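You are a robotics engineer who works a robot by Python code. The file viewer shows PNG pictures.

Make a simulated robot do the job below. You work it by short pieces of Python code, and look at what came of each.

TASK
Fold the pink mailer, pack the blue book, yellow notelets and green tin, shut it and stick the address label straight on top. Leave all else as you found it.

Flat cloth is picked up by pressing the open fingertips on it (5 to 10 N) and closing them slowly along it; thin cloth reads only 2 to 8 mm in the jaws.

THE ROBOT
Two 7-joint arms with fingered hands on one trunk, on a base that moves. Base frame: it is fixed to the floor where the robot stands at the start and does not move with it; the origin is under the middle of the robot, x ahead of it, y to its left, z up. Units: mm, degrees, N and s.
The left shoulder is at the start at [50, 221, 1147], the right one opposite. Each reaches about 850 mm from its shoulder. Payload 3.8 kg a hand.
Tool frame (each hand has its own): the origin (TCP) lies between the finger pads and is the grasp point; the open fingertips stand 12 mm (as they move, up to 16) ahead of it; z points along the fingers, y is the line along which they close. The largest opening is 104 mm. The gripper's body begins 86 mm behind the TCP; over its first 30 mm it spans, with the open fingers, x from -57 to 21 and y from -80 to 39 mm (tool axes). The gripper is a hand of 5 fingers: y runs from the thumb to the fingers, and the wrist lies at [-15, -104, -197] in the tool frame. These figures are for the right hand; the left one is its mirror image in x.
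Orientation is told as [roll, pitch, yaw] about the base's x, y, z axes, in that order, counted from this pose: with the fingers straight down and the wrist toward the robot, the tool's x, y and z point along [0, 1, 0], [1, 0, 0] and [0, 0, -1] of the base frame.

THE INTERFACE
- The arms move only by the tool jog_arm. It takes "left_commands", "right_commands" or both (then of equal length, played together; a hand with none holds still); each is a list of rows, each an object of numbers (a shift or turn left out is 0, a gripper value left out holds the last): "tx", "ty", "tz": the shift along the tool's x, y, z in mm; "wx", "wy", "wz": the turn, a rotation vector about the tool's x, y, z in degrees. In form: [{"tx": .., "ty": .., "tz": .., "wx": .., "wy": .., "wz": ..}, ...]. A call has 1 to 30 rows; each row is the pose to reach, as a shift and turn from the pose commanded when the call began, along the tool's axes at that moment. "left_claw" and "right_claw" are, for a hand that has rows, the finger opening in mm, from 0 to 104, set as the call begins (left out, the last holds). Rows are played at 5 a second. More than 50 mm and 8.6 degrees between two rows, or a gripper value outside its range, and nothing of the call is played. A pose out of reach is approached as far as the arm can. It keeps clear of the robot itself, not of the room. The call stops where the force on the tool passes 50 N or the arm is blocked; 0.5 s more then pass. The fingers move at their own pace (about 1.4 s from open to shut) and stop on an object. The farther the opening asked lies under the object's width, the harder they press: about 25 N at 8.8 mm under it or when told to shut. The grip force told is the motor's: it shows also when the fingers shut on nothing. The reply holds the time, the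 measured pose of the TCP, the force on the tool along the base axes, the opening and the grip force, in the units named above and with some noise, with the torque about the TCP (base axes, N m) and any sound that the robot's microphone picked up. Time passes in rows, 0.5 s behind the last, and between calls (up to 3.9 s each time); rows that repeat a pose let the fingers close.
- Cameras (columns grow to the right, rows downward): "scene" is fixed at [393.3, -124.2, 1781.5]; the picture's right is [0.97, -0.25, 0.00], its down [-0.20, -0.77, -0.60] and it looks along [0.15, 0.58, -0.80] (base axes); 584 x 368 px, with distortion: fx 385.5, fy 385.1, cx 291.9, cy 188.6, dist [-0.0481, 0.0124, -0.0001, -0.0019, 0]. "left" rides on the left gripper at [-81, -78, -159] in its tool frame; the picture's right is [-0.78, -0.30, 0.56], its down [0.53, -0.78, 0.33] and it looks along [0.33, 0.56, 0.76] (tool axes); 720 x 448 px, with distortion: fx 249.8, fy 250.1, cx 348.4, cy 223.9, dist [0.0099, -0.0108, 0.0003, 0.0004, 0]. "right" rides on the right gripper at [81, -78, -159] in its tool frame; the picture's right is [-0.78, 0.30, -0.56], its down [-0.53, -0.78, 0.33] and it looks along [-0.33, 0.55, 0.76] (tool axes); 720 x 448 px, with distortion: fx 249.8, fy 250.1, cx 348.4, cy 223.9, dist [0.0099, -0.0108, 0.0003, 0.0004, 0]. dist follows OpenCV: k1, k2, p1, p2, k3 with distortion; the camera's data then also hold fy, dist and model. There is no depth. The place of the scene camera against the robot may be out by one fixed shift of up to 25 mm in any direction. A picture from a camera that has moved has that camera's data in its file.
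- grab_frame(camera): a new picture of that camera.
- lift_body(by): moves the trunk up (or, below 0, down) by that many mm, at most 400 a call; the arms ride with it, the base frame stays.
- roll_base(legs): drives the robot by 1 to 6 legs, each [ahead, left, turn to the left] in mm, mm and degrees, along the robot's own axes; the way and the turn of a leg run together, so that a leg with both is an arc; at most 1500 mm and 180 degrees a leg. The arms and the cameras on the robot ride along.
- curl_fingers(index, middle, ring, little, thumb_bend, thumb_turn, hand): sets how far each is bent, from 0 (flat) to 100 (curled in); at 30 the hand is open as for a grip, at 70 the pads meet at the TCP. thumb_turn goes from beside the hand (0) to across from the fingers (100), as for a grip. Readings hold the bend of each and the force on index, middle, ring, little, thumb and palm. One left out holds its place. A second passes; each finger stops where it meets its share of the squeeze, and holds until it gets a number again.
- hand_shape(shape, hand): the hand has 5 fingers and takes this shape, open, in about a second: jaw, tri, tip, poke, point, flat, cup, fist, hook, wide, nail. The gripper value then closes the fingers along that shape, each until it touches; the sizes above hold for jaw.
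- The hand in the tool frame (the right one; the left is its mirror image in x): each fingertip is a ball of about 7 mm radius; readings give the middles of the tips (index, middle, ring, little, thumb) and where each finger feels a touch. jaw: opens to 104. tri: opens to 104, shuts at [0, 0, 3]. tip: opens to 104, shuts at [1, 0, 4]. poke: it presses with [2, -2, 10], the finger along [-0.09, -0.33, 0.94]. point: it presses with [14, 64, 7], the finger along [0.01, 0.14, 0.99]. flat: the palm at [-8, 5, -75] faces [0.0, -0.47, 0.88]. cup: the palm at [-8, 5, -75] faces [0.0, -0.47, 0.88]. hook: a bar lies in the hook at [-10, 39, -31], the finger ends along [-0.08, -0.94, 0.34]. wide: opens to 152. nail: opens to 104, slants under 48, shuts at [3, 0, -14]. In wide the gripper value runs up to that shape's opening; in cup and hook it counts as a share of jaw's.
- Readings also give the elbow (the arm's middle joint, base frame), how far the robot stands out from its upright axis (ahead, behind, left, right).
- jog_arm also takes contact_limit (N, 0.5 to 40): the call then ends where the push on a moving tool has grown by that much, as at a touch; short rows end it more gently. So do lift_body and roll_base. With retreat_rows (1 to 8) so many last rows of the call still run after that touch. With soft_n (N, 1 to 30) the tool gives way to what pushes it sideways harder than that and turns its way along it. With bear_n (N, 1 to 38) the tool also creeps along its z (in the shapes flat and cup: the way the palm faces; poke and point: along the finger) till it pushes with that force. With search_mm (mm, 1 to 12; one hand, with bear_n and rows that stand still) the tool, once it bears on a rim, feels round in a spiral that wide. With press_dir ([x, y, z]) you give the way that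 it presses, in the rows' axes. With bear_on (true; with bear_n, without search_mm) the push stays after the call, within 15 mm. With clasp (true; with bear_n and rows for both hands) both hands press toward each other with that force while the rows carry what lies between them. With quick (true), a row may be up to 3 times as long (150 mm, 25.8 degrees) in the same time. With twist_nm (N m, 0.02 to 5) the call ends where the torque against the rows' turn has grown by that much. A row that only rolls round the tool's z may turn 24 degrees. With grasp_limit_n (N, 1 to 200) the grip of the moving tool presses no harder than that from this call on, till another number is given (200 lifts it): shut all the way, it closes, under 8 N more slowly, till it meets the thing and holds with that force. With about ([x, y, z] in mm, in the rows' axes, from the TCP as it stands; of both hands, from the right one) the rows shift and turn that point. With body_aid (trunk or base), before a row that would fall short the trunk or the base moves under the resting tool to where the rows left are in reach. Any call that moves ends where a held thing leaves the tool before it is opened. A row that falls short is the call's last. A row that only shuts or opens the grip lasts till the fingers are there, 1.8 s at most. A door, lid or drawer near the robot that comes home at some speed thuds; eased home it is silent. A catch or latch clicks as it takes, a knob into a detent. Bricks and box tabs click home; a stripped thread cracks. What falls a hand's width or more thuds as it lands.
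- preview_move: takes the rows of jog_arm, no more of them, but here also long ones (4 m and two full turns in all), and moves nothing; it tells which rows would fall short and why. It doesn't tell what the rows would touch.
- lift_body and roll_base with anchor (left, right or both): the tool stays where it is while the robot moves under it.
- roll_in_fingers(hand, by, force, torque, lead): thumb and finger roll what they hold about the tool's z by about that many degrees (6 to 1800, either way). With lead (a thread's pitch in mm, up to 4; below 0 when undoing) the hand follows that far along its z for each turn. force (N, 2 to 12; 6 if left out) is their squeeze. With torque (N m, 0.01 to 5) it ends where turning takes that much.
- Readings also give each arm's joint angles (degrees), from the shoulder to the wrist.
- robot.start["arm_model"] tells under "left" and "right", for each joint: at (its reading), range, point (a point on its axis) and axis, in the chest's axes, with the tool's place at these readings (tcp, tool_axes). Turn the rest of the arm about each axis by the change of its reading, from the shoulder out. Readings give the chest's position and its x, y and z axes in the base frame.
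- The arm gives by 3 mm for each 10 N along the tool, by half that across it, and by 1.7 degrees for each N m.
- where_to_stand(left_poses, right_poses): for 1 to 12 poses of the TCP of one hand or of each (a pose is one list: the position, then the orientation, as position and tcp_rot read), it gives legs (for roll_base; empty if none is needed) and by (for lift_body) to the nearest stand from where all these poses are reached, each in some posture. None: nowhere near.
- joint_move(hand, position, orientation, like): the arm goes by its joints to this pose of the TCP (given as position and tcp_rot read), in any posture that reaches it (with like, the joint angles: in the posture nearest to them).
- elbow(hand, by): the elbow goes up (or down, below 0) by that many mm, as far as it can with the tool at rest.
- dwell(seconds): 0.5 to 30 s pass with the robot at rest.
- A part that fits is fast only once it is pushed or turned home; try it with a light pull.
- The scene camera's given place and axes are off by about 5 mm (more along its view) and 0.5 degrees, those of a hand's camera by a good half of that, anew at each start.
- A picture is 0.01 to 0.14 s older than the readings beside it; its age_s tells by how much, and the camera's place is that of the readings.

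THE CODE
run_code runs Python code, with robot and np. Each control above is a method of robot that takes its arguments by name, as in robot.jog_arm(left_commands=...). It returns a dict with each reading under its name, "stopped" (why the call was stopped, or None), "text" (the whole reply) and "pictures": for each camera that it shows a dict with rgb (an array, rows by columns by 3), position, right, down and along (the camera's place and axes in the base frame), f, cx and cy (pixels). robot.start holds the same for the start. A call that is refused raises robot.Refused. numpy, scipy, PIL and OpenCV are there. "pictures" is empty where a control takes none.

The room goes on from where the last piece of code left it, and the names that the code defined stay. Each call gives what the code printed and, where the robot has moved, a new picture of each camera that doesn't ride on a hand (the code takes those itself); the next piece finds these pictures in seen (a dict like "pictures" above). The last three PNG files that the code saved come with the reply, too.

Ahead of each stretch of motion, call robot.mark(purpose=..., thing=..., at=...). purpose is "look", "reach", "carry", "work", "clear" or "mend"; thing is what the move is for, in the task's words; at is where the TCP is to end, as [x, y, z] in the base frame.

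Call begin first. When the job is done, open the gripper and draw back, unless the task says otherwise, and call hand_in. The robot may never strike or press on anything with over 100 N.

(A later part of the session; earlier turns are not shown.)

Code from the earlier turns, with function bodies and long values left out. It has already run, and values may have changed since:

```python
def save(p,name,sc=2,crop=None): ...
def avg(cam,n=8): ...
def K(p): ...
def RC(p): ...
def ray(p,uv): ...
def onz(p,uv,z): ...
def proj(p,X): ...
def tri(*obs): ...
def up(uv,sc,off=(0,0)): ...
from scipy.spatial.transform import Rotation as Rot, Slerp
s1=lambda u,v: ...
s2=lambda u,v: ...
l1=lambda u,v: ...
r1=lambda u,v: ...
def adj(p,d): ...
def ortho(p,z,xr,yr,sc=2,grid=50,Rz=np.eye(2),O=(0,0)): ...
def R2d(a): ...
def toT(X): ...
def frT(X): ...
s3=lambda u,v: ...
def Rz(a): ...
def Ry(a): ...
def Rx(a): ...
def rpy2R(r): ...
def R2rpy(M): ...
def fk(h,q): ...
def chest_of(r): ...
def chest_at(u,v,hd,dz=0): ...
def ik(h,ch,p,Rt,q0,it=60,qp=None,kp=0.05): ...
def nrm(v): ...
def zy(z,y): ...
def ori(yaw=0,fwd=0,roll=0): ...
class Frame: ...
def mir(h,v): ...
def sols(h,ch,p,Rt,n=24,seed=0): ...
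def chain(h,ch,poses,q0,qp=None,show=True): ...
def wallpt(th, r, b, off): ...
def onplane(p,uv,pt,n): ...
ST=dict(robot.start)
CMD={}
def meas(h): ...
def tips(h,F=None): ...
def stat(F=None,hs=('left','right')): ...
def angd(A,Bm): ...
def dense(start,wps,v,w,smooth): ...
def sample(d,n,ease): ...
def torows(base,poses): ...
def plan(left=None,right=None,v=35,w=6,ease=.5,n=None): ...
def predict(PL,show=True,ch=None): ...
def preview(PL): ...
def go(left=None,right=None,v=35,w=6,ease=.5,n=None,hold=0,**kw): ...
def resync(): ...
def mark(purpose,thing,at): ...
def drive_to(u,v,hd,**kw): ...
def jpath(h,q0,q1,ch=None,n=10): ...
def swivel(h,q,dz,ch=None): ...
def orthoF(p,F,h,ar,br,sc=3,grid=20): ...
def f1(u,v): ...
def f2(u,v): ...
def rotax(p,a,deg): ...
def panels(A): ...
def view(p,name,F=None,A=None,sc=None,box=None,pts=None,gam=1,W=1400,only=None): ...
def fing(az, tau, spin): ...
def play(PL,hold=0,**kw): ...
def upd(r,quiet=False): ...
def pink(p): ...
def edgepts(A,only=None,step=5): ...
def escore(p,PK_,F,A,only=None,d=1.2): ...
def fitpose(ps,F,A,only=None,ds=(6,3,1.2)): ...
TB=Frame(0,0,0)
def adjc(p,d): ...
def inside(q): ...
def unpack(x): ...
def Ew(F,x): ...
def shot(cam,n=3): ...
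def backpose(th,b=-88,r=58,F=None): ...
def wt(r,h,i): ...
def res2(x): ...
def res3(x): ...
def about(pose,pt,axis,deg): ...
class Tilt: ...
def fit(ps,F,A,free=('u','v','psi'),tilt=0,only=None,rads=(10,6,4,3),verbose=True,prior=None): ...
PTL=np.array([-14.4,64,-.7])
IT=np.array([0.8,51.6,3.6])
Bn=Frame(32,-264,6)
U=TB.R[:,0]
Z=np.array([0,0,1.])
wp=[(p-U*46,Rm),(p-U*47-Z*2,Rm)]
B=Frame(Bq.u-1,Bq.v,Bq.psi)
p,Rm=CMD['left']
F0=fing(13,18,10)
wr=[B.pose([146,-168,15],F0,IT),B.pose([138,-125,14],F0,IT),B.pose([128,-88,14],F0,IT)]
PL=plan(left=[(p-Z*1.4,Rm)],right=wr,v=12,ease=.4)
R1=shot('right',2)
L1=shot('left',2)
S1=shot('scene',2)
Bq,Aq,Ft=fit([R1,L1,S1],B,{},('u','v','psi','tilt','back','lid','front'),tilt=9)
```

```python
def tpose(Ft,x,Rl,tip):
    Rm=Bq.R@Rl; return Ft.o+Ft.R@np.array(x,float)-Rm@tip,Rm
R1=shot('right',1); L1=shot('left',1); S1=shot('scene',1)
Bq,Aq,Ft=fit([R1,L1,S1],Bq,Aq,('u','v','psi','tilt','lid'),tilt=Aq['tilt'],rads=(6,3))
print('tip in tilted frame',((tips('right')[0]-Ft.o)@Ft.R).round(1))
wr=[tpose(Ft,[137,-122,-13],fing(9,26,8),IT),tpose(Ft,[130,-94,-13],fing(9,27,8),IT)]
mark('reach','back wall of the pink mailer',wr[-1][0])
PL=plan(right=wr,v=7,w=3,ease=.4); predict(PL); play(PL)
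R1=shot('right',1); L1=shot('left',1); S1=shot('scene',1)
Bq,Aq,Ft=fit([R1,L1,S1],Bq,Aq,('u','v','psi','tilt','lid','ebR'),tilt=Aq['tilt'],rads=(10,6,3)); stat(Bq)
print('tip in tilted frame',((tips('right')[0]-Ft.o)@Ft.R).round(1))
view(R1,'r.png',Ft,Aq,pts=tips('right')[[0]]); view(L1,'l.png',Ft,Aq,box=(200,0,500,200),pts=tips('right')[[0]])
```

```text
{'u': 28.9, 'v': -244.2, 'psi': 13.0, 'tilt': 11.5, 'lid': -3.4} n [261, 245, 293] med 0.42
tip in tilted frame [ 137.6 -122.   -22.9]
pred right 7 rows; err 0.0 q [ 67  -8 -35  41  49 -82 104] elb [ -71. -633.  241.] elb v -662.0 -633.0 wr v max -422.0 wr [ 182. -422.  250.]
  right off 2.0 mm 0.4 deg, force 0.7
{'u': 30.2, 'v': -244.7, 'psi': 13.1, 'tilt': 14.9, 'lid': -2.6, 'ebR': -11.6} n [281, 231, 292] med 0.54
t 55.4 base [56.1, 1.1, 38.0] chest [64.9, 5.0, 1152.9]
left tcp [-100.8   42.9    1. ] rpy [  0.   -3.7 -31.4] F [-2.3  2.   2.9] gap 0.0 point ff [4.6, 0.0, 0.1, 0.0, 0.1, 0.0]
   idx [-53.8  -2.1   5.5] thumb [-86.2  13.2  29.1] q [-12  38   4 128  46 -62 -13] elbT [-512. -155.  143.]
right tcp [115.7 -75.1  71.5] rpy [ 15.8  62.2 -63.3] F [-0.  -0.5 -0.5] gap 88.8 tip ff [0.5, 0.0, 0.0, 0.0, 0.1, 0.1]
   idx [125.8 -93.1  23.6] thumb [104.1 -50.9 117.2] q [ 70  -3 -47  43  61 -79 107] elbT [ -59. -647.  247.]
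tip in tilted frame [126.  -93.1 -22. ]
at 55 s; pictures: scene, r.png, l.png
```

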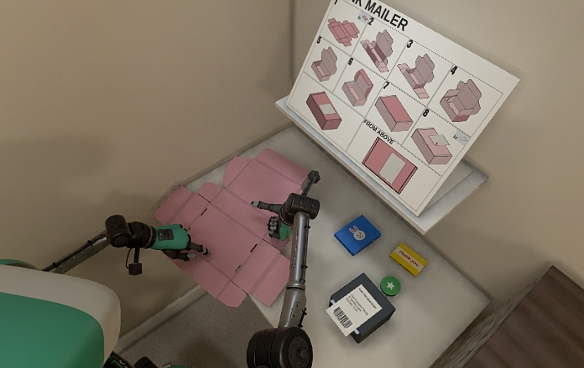

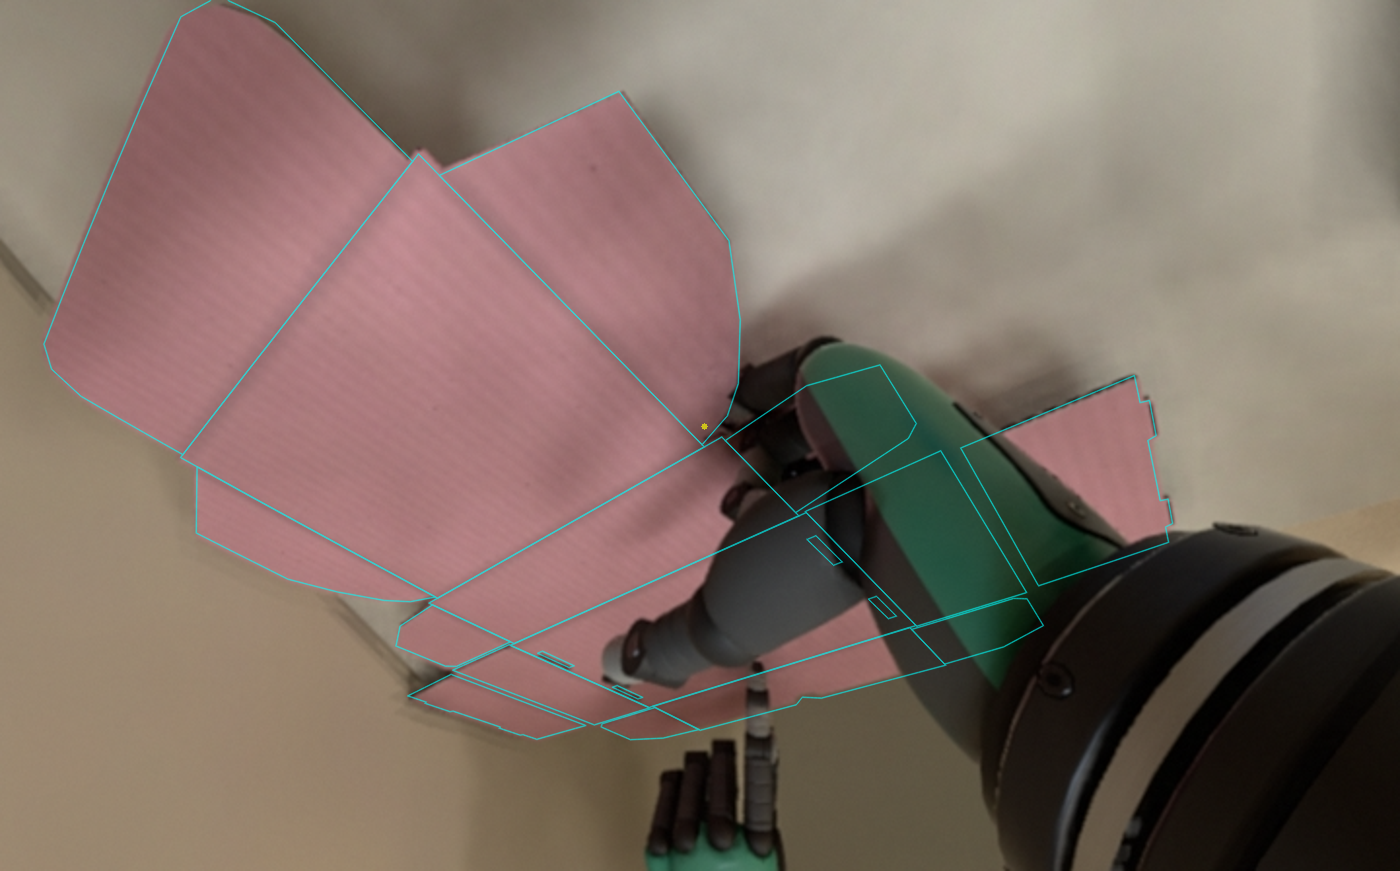

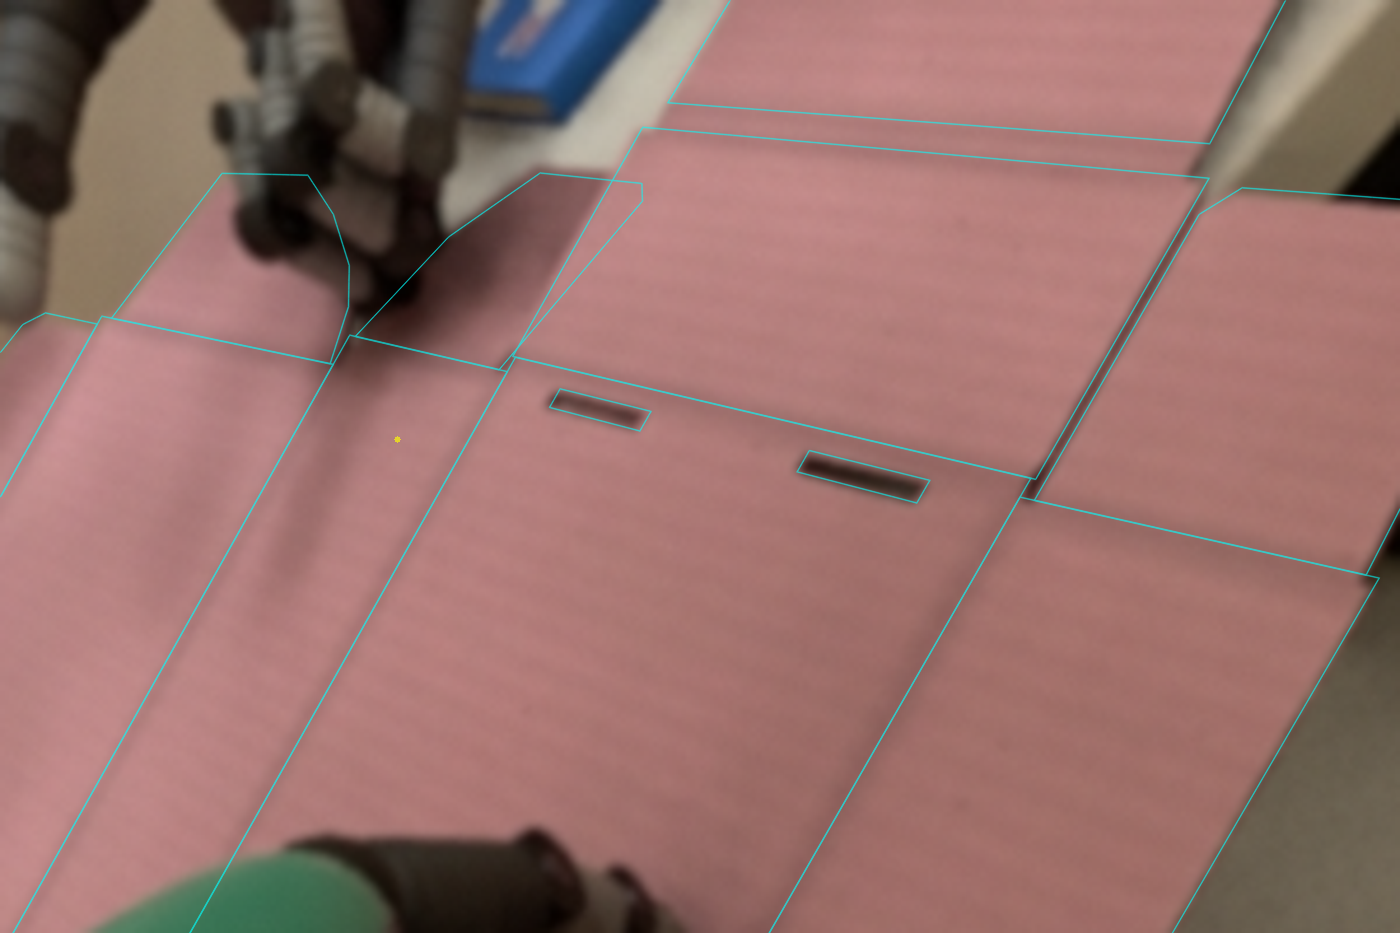

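```python
B=Bq; p,Rm=CMD['left']; OL=ori(-30,8)
wl=[(p+Z*14,Rm),B.pose([28,18,38],OL,PTL),B.pose([30,18,11],OL,PTL)]
mark('work','pink mailer',wl[-1][0])
PL=plan(left=wl,v=12,ease=.5); predict(PL); play(PL)
go(left=[B.pose([30,18,8],OL,PTL)],n=1,hold=3,bear_n=10)
R1=shot('right',1); L1=shot('left',1); S1=shot('scene',1)
Bq,Aq,Ft=fit([R1,L1,S1],Bq,dict(back=38,lid=-3,ebR=-10),('u','v','psi','tilt','back','lid','ebR'),tilt=0,rads=(20,12,6,3)); stat(Bq)
view(R1,'r.png',Ft,Aq,pts=tips('right')[[0]]); view(L1,'l.png',Ft,Aq,pts=tips('right')[[0]])
```

```text
pred left 11 rows; err 0.0 q [  3  37  -1 113  51 -59 -18] elb [-447. -147.  134.] elb v -152.0 -140.0 wr v max -136.0 wr [-122. -136.  182.]
  left off 5.5 mm 1.4 deg, force 8.2
{'u': 28.6, 'v': -244.7, 'psi': 13.7, 'tilt': 7.5, 'back': 14.1, 'lid': 7.2, 'ebR': -1.8} n [142, 111, 296] med 0.62
t 59.2 base [56.2, 1.1, 38.0] chest [64.0, 4.3, 1152.0]
left tcp [-15.4  61.5   5.9] rpy [  0.1  -9.7 -30.9] F [-2.8  1.   9.6] gap 0.0 point ff [10.5, 0.0, 0.0, 0.0, 0.1, 0.0]
   idx [31.3 16.6 17.4] thumb [-3.2 33.5 36.7] q [  2  37   0 114  52 -58 -19] elbT [-452. -147.  133.]
right tcp [115.9 -77.8  70.5] rpy [ 16.   62.2 -63.6] F [ 2.1  0.1 -3.9] gap 88.8 tip ff [5.1, 0.0, 0.1, 0.1, 0.0, 0.1]
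   idx [126.5 -95.6  22.9] thumb [104.5 -53.5 116.2] q [ 70  -3 -47  43  61 -79 107] elbT [ -56. -651.  244.]
at 59 s; pictures: scene, r.png, l.png
```

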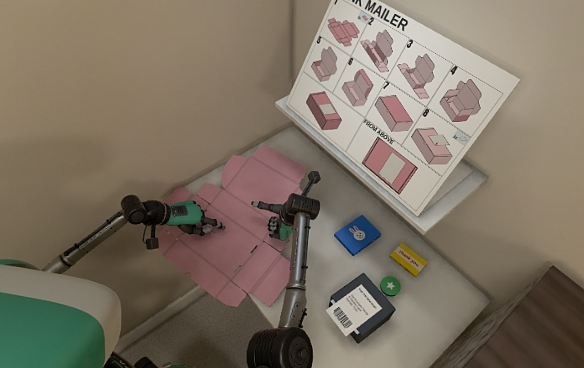

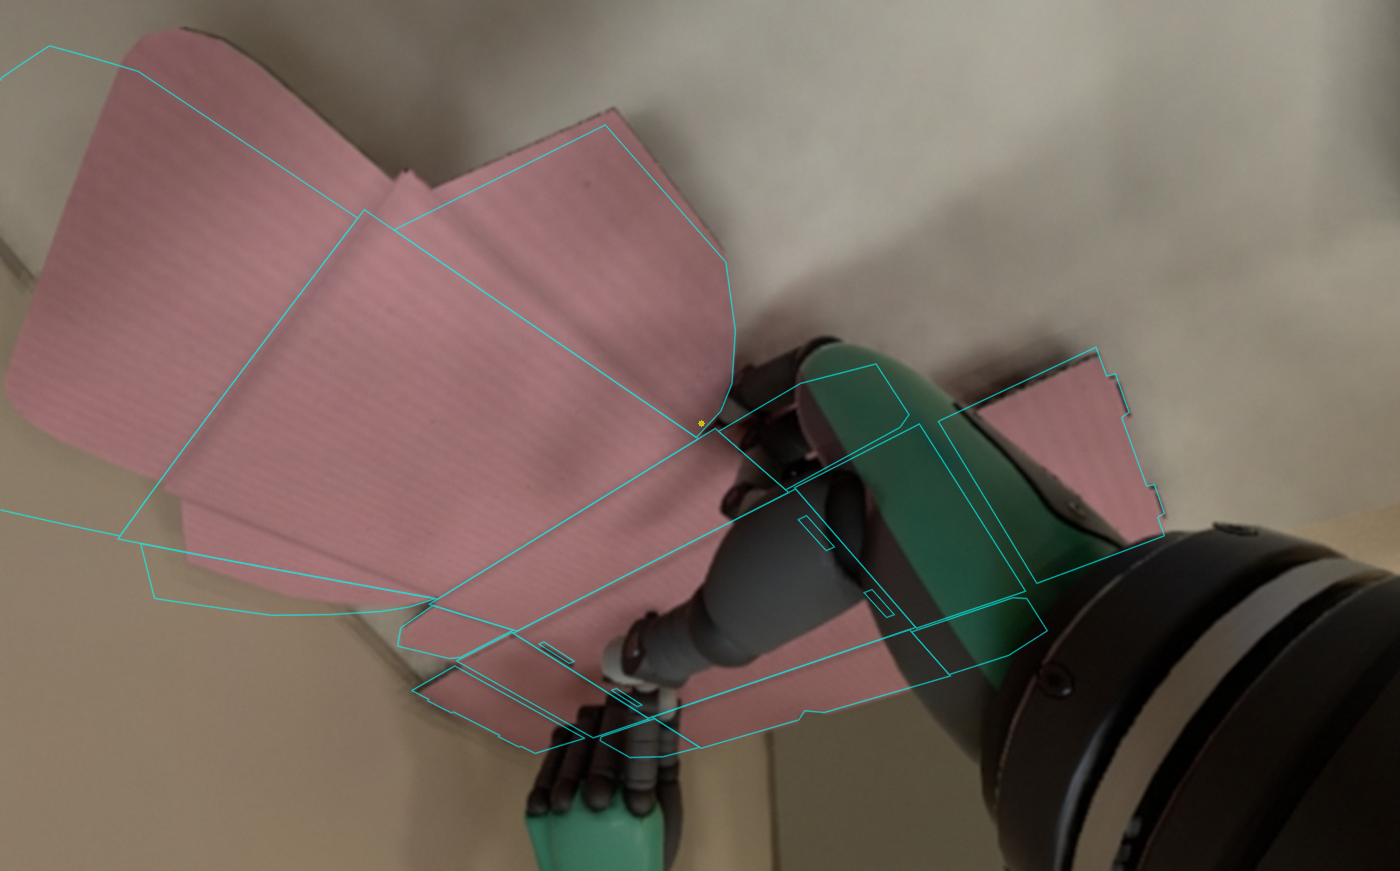

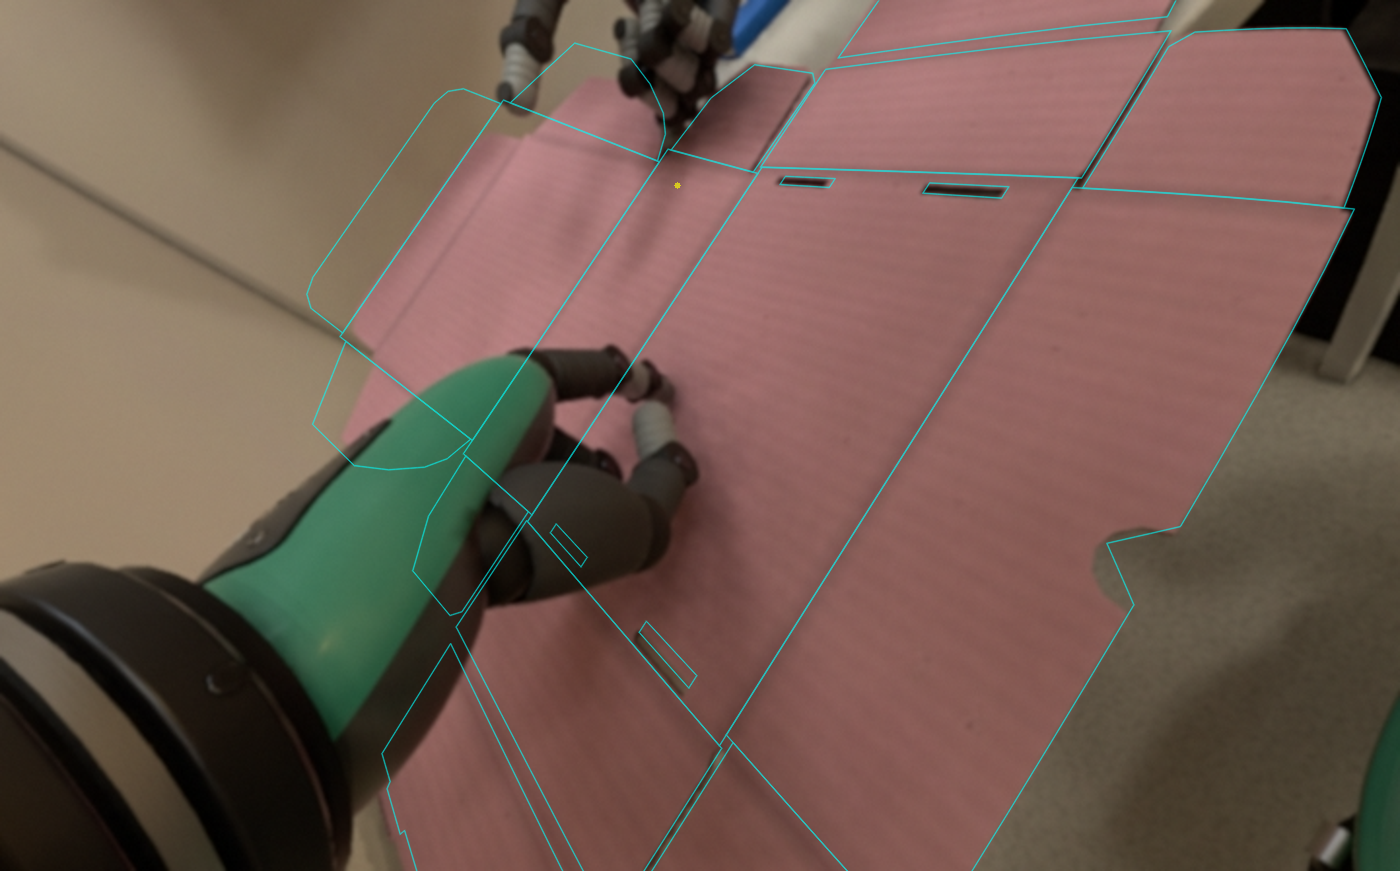

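```python
mark('work','pink mailer',B.pose([30,18,9],OL,PTL)[0])
go(left=[CMD['left']],n=1,hold=5,bear_n=20)
def look(A,F,free,rads=(12,6,3),only=None,show='rl',tilt=0,n=1):
    global R1,L1,S1
    R1=shot('right',n); L1=shot('left',n); S1=shot('scene',n)
    Fq,A2,Ft=fit([R1,L1,S1],F,A,free,tilt=tilt,rads=rads,only=only); stat(Fq); showall(Ft,A2,show); return Fq,A2
def showall(Ft,A2,show='rls'):
    pt=np.r_[tips('right')[[0,4]],tips('left')[[0,4]]]
    if 'r' in show: view(R1,'r.png',Ft,A2,pts=pt,W=1200)
    if 'l' in show: view(L1,'l.png',Ft,A2,pts=pt,W=1200)
    if 's' in show:
        c=proj(S1,Ft.o+[0,0,70])[0]; view(S1,'s.png',Ft,A2,pts=pt,box=(int(c[0]-100),int(c[1]-95),int(c[0]+110),int(c[1]+85)),W=1100)
Bq,Aq=look(dict(back=30,lid=-3),Bq,('u','v','psi','tilt','back','lid'),rads=(20,12,6,3),show='rls',tilt=2)
```

```text
{'u': 28.8, 'v': -244.2, 'psi': 14.5, 'tilt': 2.9, 'back': 25.5, 'lid': -1.0} n [217, 152, 283] med 0.46
t 60.9 base [56.2, 1.1, 38.0] chest [64.8, 3.9, 1152.2]
left tcp [-12.5  59.6   0.5] rpy [  0.1 -10.5 -31.7] F [-3.3  2.9 14.2] gap 96.0 point ff [15.1, 0.0, 0.1, 0.1, 0.0, 0.1]
   idx [32.9 15.8 12.3] thumb [-1.  31.6 31.6] q [  2  36   0 113  52 -57 -20] elbT [-452. -150.  128.]
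right tcp [114.2 -80.   69.9] rpy [ 16.   62.1 -64.5] F [ 1.3 -2.6 -5.2] gap 92.5 tip ff [6.9, 0.1, 0.0, 0.0, 0.1, 0.0]
   idx [125.  -99.7  21.5] thumb [103.1 -55.5 115.5] q [ 70  -3 -47  43  61 -79 107] elbT [ -56. -651.  244.]
at 61 s; pictures: scene, r.png, l.png, s.png
```

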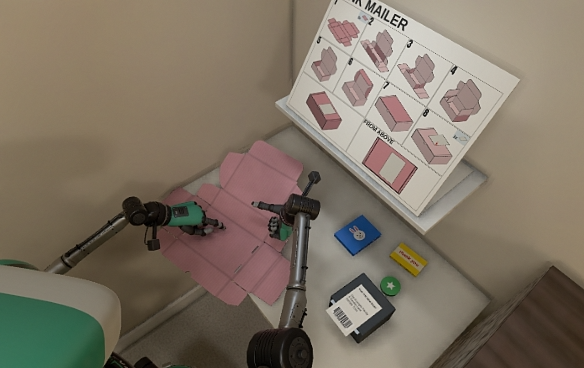

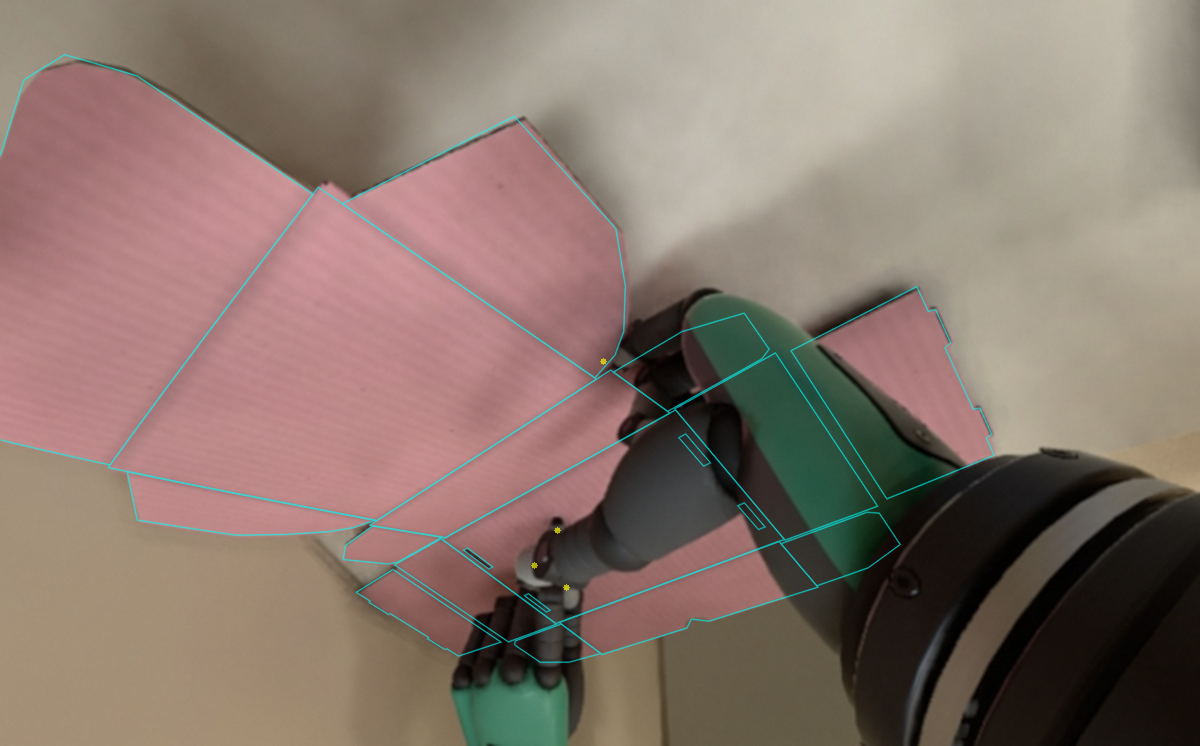

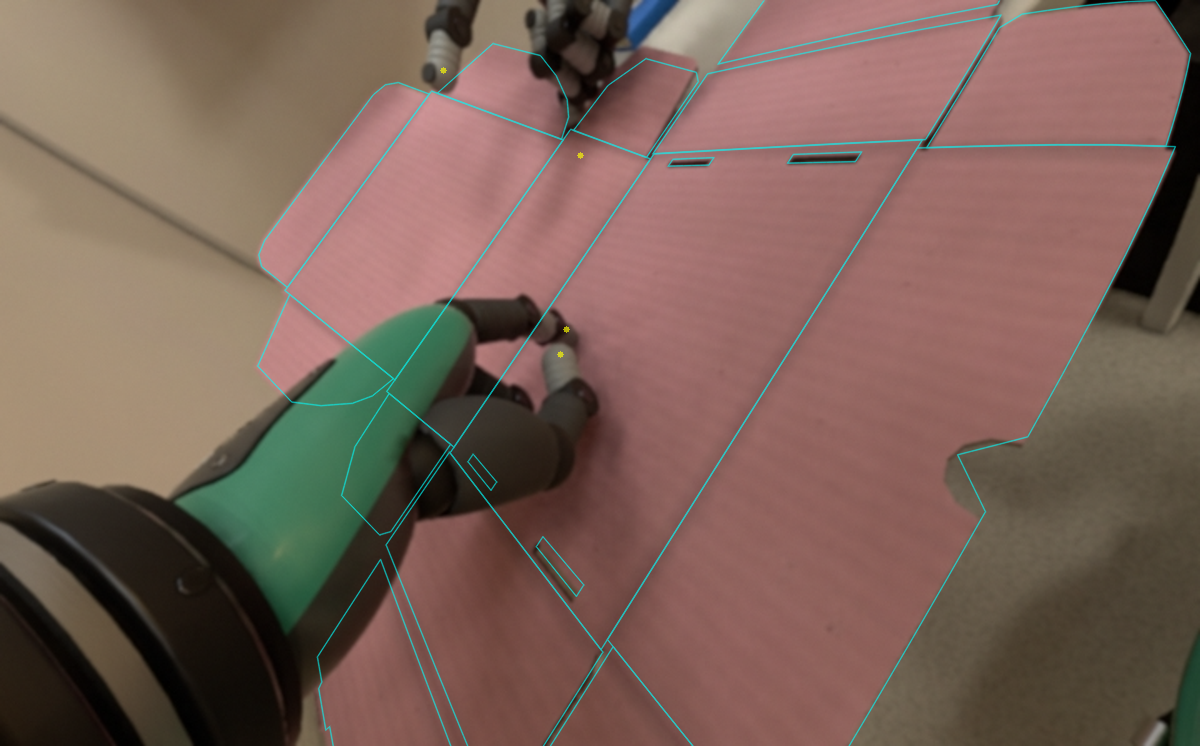

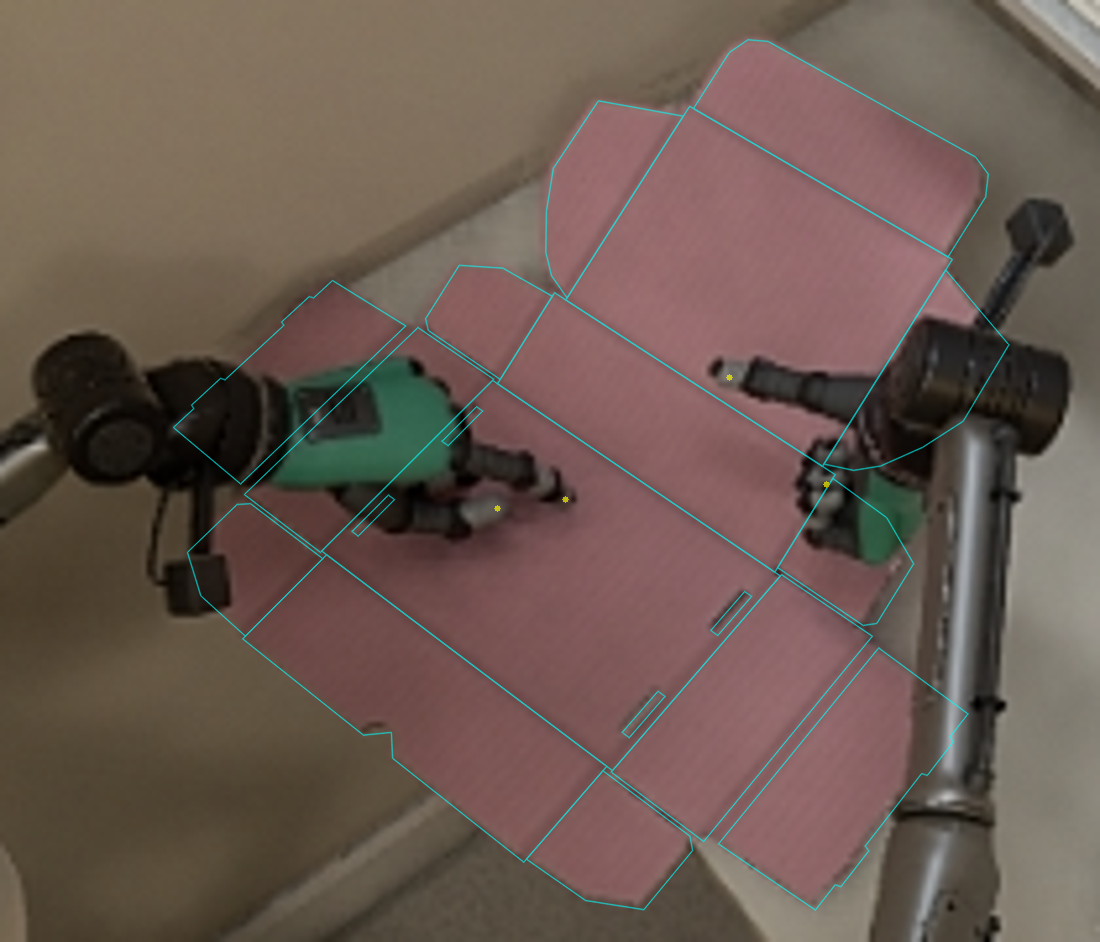

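```python
mark('work','back wall of the pink mailer',meas('right')[0])
upd(robot.curl_fingers(hand='right',index=50)); stat(Bq,['right']); print(ST['right_fingertips'][0],ST['right_bend'])
go(left=[CMD['left']],n=1,hold=7,bear_n=27)
Bq,Aq=look(dict(back=40,lid=-2),Bq,('u','v','psi','tilt','back','lid'),rads=(20,12,6,3),show='ls',tilt=1); print(ST['right_fingertips'][0],ST['right_bend'])
```

```text
t 62.5 base [56.2, 1.1, 38.0] chest [65.1, 4.3, 1152.2]
right tcp [114.4 -79.7  70.1] rpy [ 15.6  62.3 -64.9] F [ 1.2 -2.8 -3.9] gap 84.1 fingers ff [7.4, 0.0, 0.1, 0.0, 0.0, 0.0]
   idx [134.5 -91.   29.6] thumb [103.6 -55.3 115.8] q [ 70  -3 -47  43  61 -79 108] elbT [ -56. -651.  244.]
[12.3, 44.6, 5.8] [40.0, 93.0, 95.0, 96.0, 36.0, 98.0]
{'u': 33.8, 'v': -243.5, 'psi': 16.8, 'tilt': -0.5, 'back': 38.5, 'lid': 9.5} n [166, 102, 267] med 0.58
t 64.4 base [56.1, 1.1, 38.0] chest [62.9, 4.5, 1151.5]
left tcp [-8.7 61.3 -6.2] rpy [ -0.1 -12.1 -33.4] F [-3.5  7.  25.3] gap 96.1 point ff [24.5, 0.0, 0.0, 0.1, 0.0, 0.0]
   idx [35.2 15.8  8. ] thumb [ 1.2 33.6 25.7] q [  2  35  -1 111  52 -54 -21] elbT [-450. -153.  129.]
right tcp [105.6 -83.6  71.2] rpy [ 15.8  62.3 -67.1] F [ 0.1 -2.2 -5.3] gap 84.3 fingers ff [8.7, 0.0, 0.0, 0.0, 0.0, 0.1]
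   idx [125.3 -95.7  30.7] thumb [ 95.7 -58.8 116.9] q [ 70  -3 -47  43  61 -79 108] elbT [ -56. -651.  244.]
[12.3, 44.6, 5.8] [39.0, 93.0, 95.0, 96.0, 36.0, 98.0]
at 64 s; pictures: scene, l.png, s.png
```

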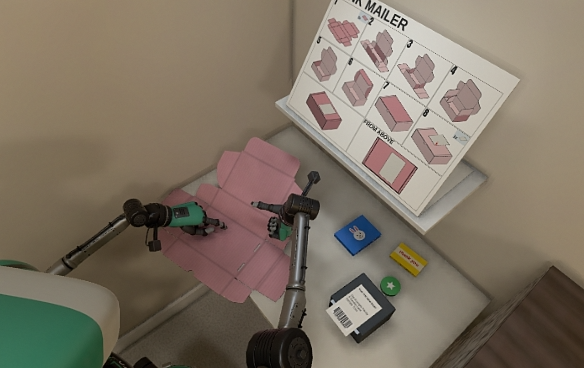

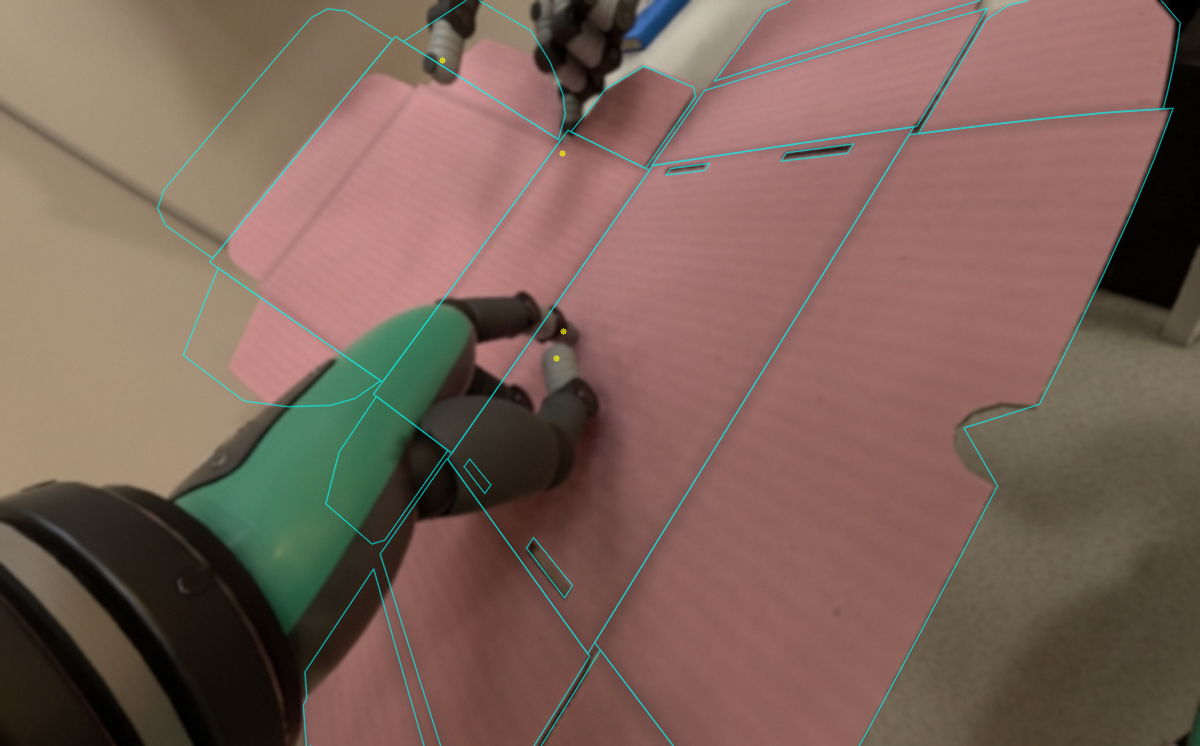

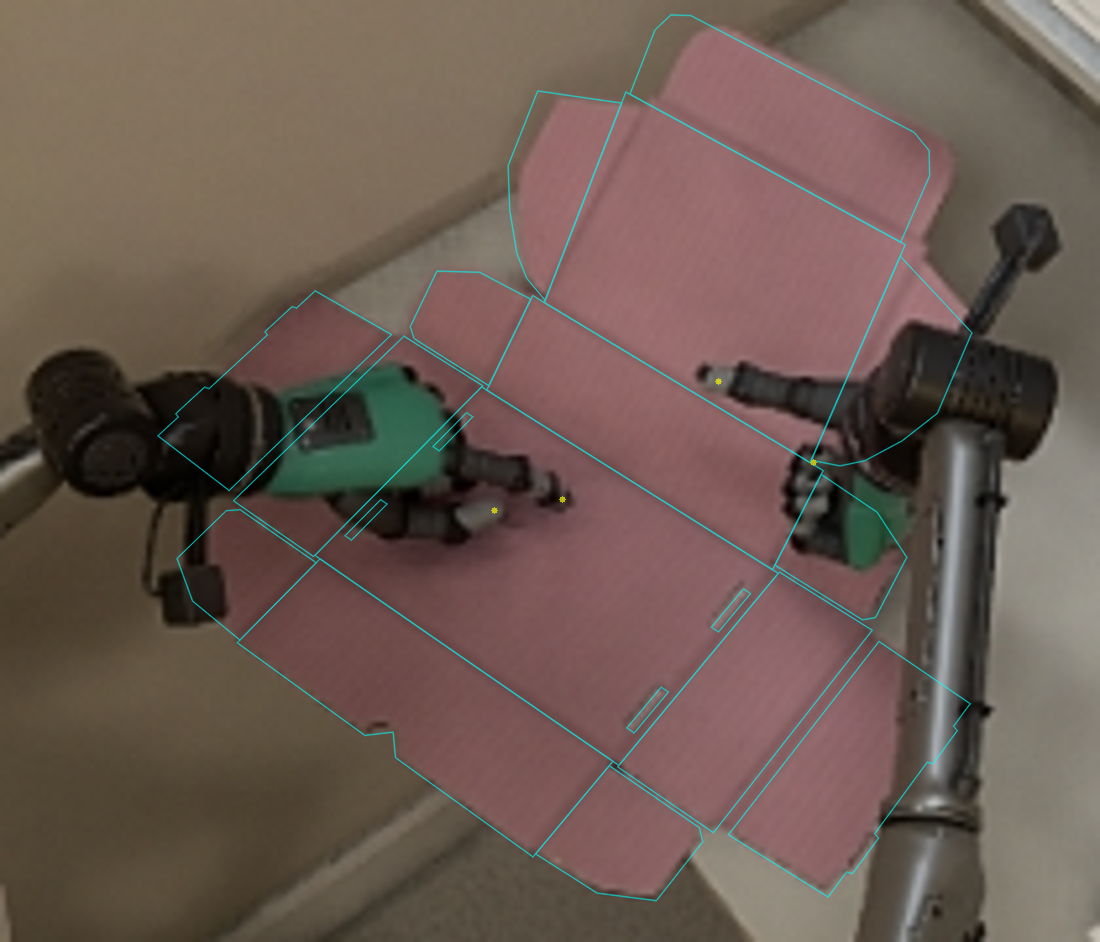

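```python
B=Frame(Bq.u,Bq.v,Bq.psi); IT=np.array(ST['right_fingertips'][0]); th0=38.5
def Wb(th): return Ry(-th)
HB=np.array([70,0,1.5])
pc,Rc=CMD['right']; Rrel0=Wb(th0).T@B.R.T@Rc; xrel0=Wb(th0).T@(B.inv(pc+Rc@IT)-HB)
z_=Rrel0[:,2]; print('rel tip',xrel0.round(1),'az',np.degrees(np.arctan2(-z_[0],z_[1])),'tau',np.degrees(np.arcsin(-z_[2])),Rrel0[:,1].round(2))
Rrel1=fing(30,14,-50); sl_=Slerp([0,1],Rot.from_matrix([Rrel0,Rrel1]))
def backp(th,F=None):
    t=np.clip((th-th0)/(115-th0),0,1); x_=xrel0*(1-t)+np.array([58,-93,-10])*t
    return (F or B).pose(HB+Wb(th)@x_,Wb(th)@sl_(t).as_matrix(),IT)
chain('right',chest_of(ST),[(str(t),backp(t)) for t in (40,60,85,100,115,125)],ST['right_joint angles'])
for t in (85,115,125):
    p_,R_=backp(t); print(t,[B.inv(p_+R_@np.array(k)).round() for k in ([0,-53,2],[-50,25,-70],[-50,-10,-70],[81,-78,-159],[-15,-104,-197])])
print('left cam',B.inv(L1['position']).round())
mark('work','back wall of the pink mailer',backp(85)[0])
PL=plan(right=[backp(t) for t in np.arange(45,86,5)],v=8,w=4.5,ease=.3); play(PL)
Bq,Aq=look(dict(back=83,lid=0),Bq,('u','v','psi','back','lid'),rads=(20,12,6,3),show='ls')
```

```text
rel tip [ 62.3 -94.6 -13.9] az 21.307355318692775 tau 17.74710261298463 [-0.41 -0.44 -0.8 ]
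40         [ 69  -2 -48  44  61 -78 108] err 0/0 elb [ -61. -651.  246.] wr [ 177. -424.  251.]
60         [ 59   9 -52  74  50 -72 119] err 0/0 elb [ -72. -712.  199.] wr [ 105. -439.  251.]
85         [ 50  18 -58  96  28 -62 130] err 0/0 elb [ -97. -761.  166.] wr [  17. -458.  221.]
100        [ 44  20 -61 102   9 -56 137] err 0/0 elb [-120. -781.  146.] wr [ -29. -467.  187.]
115        [ 36  21 -63 104 -13 -49 144] err 0/0 elb [-150. -792.  125.] wr [ -68. -473.  142.]
125        [ 29  21 -63 101 -33 -42 153] err 0/0 elb [-179. -796.  109.] wr [ -88. -479.   99.]
85 [array([ 13., -51., 110.]), array([  11., -159.,   64.]), array([ -12., -142.,   84.]), array([  18., -165.,  253.]), array([ -77., -200.,  220.])]
115 [array([-31., -48.,  75.]), array([ -18., -157.,   33.]), array([ -47., -138.,   42.]), array([ -88., -157.,  209.]), array([-163., -191.,  142.])]
125 [array([-42., -48.,  56.]), array([ -23., -157.,   17.]), array([ -52., -138.,   21.]), array([-121., -157.,  178.]), array([-184., -191.,   99.])]
left cam [-145.   52.  130.]
  right off 3.5 mm 0.5 deg, force 6.8
{'u': 34.5, 'v': -243.1, 'psi': 16.8, 'back': 83.2, 'lid': -1.1} n [163, 77, 322] med 0.50
t 66.6 base [56.1, 1.1, 38.0] chest [63.2, 4.2, 1151.6]
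left tcp [-9.  60.  -5.9] rpy [ -0.1 -12.1 -33.4] F [-4.2  6.6 25.5] gap 0.0 point ff [25.9, 0.0, 0.0, 0.0, 0.1, 0.0]
   idx [34.7 14.1  7.5] thumb [ 0.9 32.3 26. ] q [  2  35  -1 111  52 -54 -21] elbT [-450. -153.  129.]
right tcp [ 44.6 -81.6  81.8] rpy [ 56.3  35.6 -36.9] F [ 2.5 -4.4 -4.5] gap 84.7 fingers ff [12.6, 0.0, 0.0, 0.0, 0.1, 0.1]
   idx [ 84.6 -97.9  61.6] thumb [ 10.7 -53.6 111.4] q [ 49  18 -58  96  27 -62 131] elbT [ -98. -764.  162.]
at 67 s; pictures: scene, l.png, s.png
```

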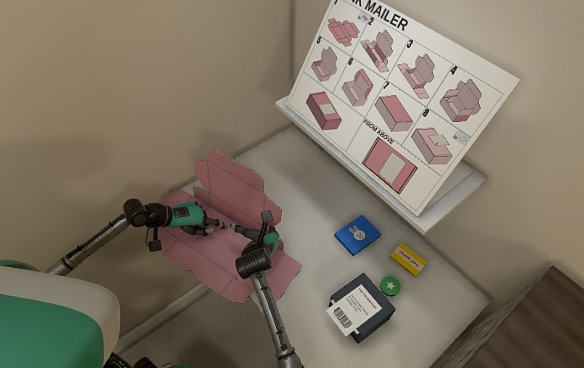

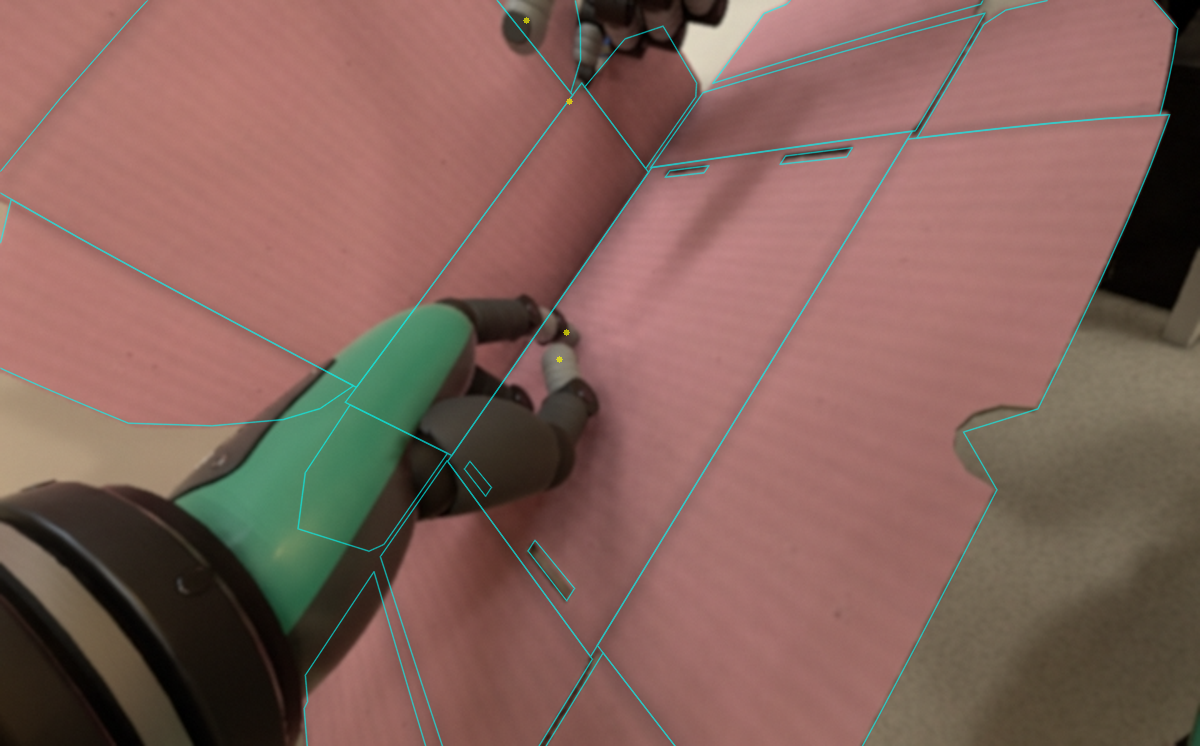

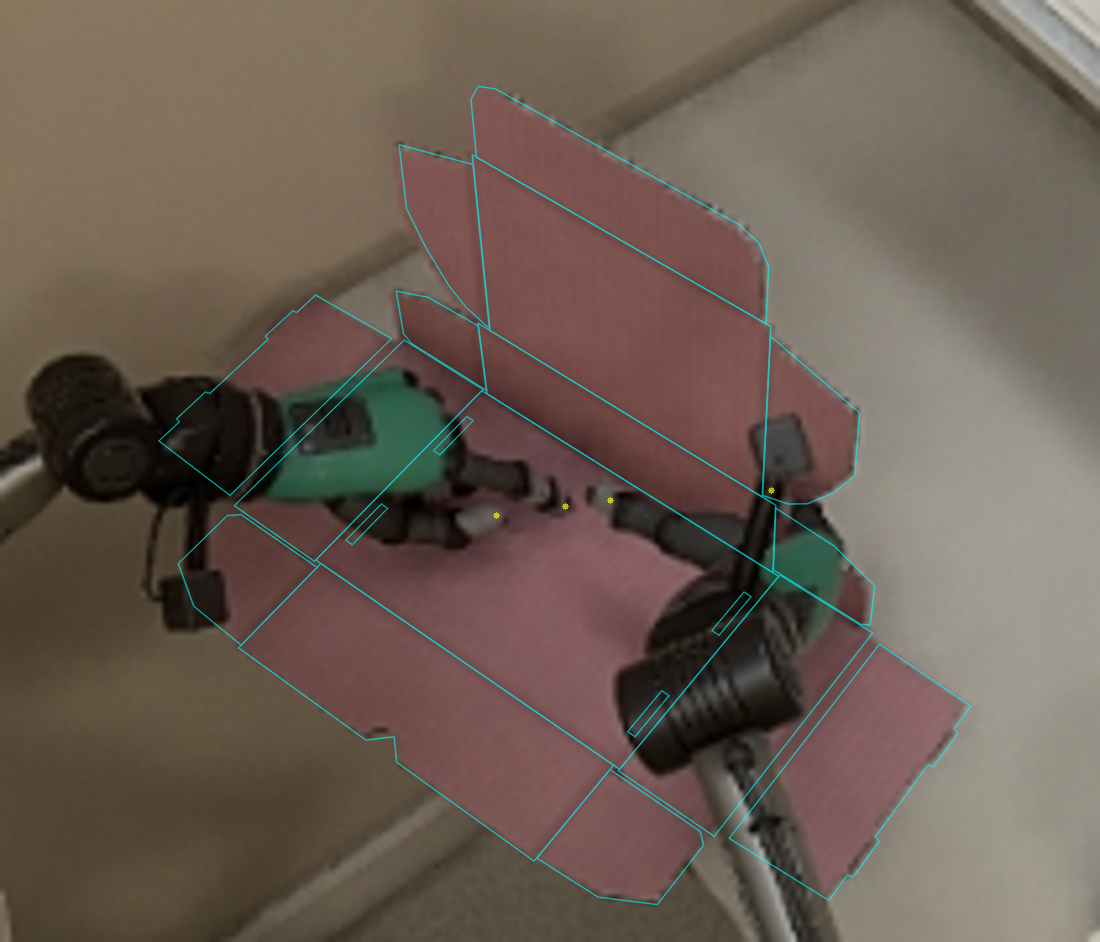

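```python
B=Frame(Bq.u,Bq.v,Bq.psi)
pc,Rc=CMD['right']; th0=85; Rrel0=Wb(th0).T@B.R.T@Rc; xrel0=Wb(th0).T@(B.inv(pc+Rc@IT)-HB); print(xrel0)
sl_=Slerp([0,1],Rot.from_matrix([Rrel0,fing(26,14,-58)]))
def backp(th,F=None):
    t=np.clip((th-th0)/(115-th0),0,1); x_=xrel0*(1-t)+np.array([57,-94,-11])*t
    return (F or B).pose(HB+Wb(th)@x_,Wb(th)@sl_(t).as_matrix(),IT)
mark('work','back wall of the pink mailer',backp(110)[0])
play(plan(right=[backp(t) for t in np.arange(90,111,5)],v=8,w=4.5,ease=.3))
Bq,Aq=look(dict(back=108,lid=0),Bq,('u','v','psi','back','lid'),rads=(12,6,3),show='')
pk=CMD['right']
play(plan(right=[B.pose(HB+Wb(t)@[57,-94,-11],Wb(t)@fing(26,14,-58+(110-t)*.7),IT) for t in (100,92)],v=8,w=4.5,ease=.3))
Bq,Aq=look(dict(back=93,lid=0),Bq,('u','v','psi','back','lid'),rads=(20,12,6,3),show='s')
```

```text
[ 59.61800317 -93.87993833 -10.71029788]
  right off 4.4 mm 0.5 deg, force 5.4
{'u': 34.7, 'v': -243.3, 'psi': 16.9, 'back': 105.1, 'lid': 2.0} n [152, 46, 304] med 0.72
t 67.9 base [56.2, 1.1, 38.0] chest [63.2, 4.1, 1151.7]
left tcp [-11.4  59.8  -4.6] rpy [  0.  -12.1 -33.6] F [-3.5  6.2 25.3] gap 96.2 point ff [24.9, 0.0, 0.1, 0.0, 0.0, 0.0]
   idx [33.5 15.2  8.5] thumb [-1.6 32.  27.2] q [  2  35  -1 111  52 -54 -21] elbT [-450. -153.  129.]
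right tcp [ 15.7 -80.8  73. ] rpy [ 69.7  26.8 -33. ] F [ 3.5 -3.1 -2.7] gap 84.6 fingers ff [10.2, 0.0, 0.0, 0.0, 0.1, 0.1]
   idx [ 58.2 -96.6  60.8] thumb [-23.  -52.9  96. ] q [ 37  21 -59 104   2 -52 141] elbT [-144. -789.  131.]
  right off 3.2 mm 0.5 deg, force 5.3
{'u': 34.5, 'v': -243.4, 'psi': 16.8, 'back': 91.0, 'lid': -0.7} n [156, 73, 326] med 0.55
t 69.0 base [56.1, 1.1, 38.0] chest [64.3, 4.0, 1150.4]
left tcp [-11.2  60.   -4.5] rpy [ -0.1 -12.2 -33.3] F [-2.3  6.7 25.2] gap 0.0 point ff [24.7, 0.0, 0.0, 0.0, 0.0, 0.0]
   idx [32.3 14.2  8.3] thumb [-1.3 32.4 27.4] q [  2  35  -1 112  52 -54 -21] elbT [-453. -151.  122.]
right tcp [ 35.6 -80.9  78.1] rpy [ 60.8  32.7 -33.4] F [ 2.3 -4.1 -2.5] gap 82.7 fingers ff [9.1, 0.1, 0.1, 0.0, 0.0, 0.0]
   idx [ 76.4 -93.7  60.8] thumb [ -0.9 -54.2 105.6] q [ 47  20 -59 100  22 -57 132] elbT [-106. -780.  157.]
at 69 s; pictures: scene, s.png
```

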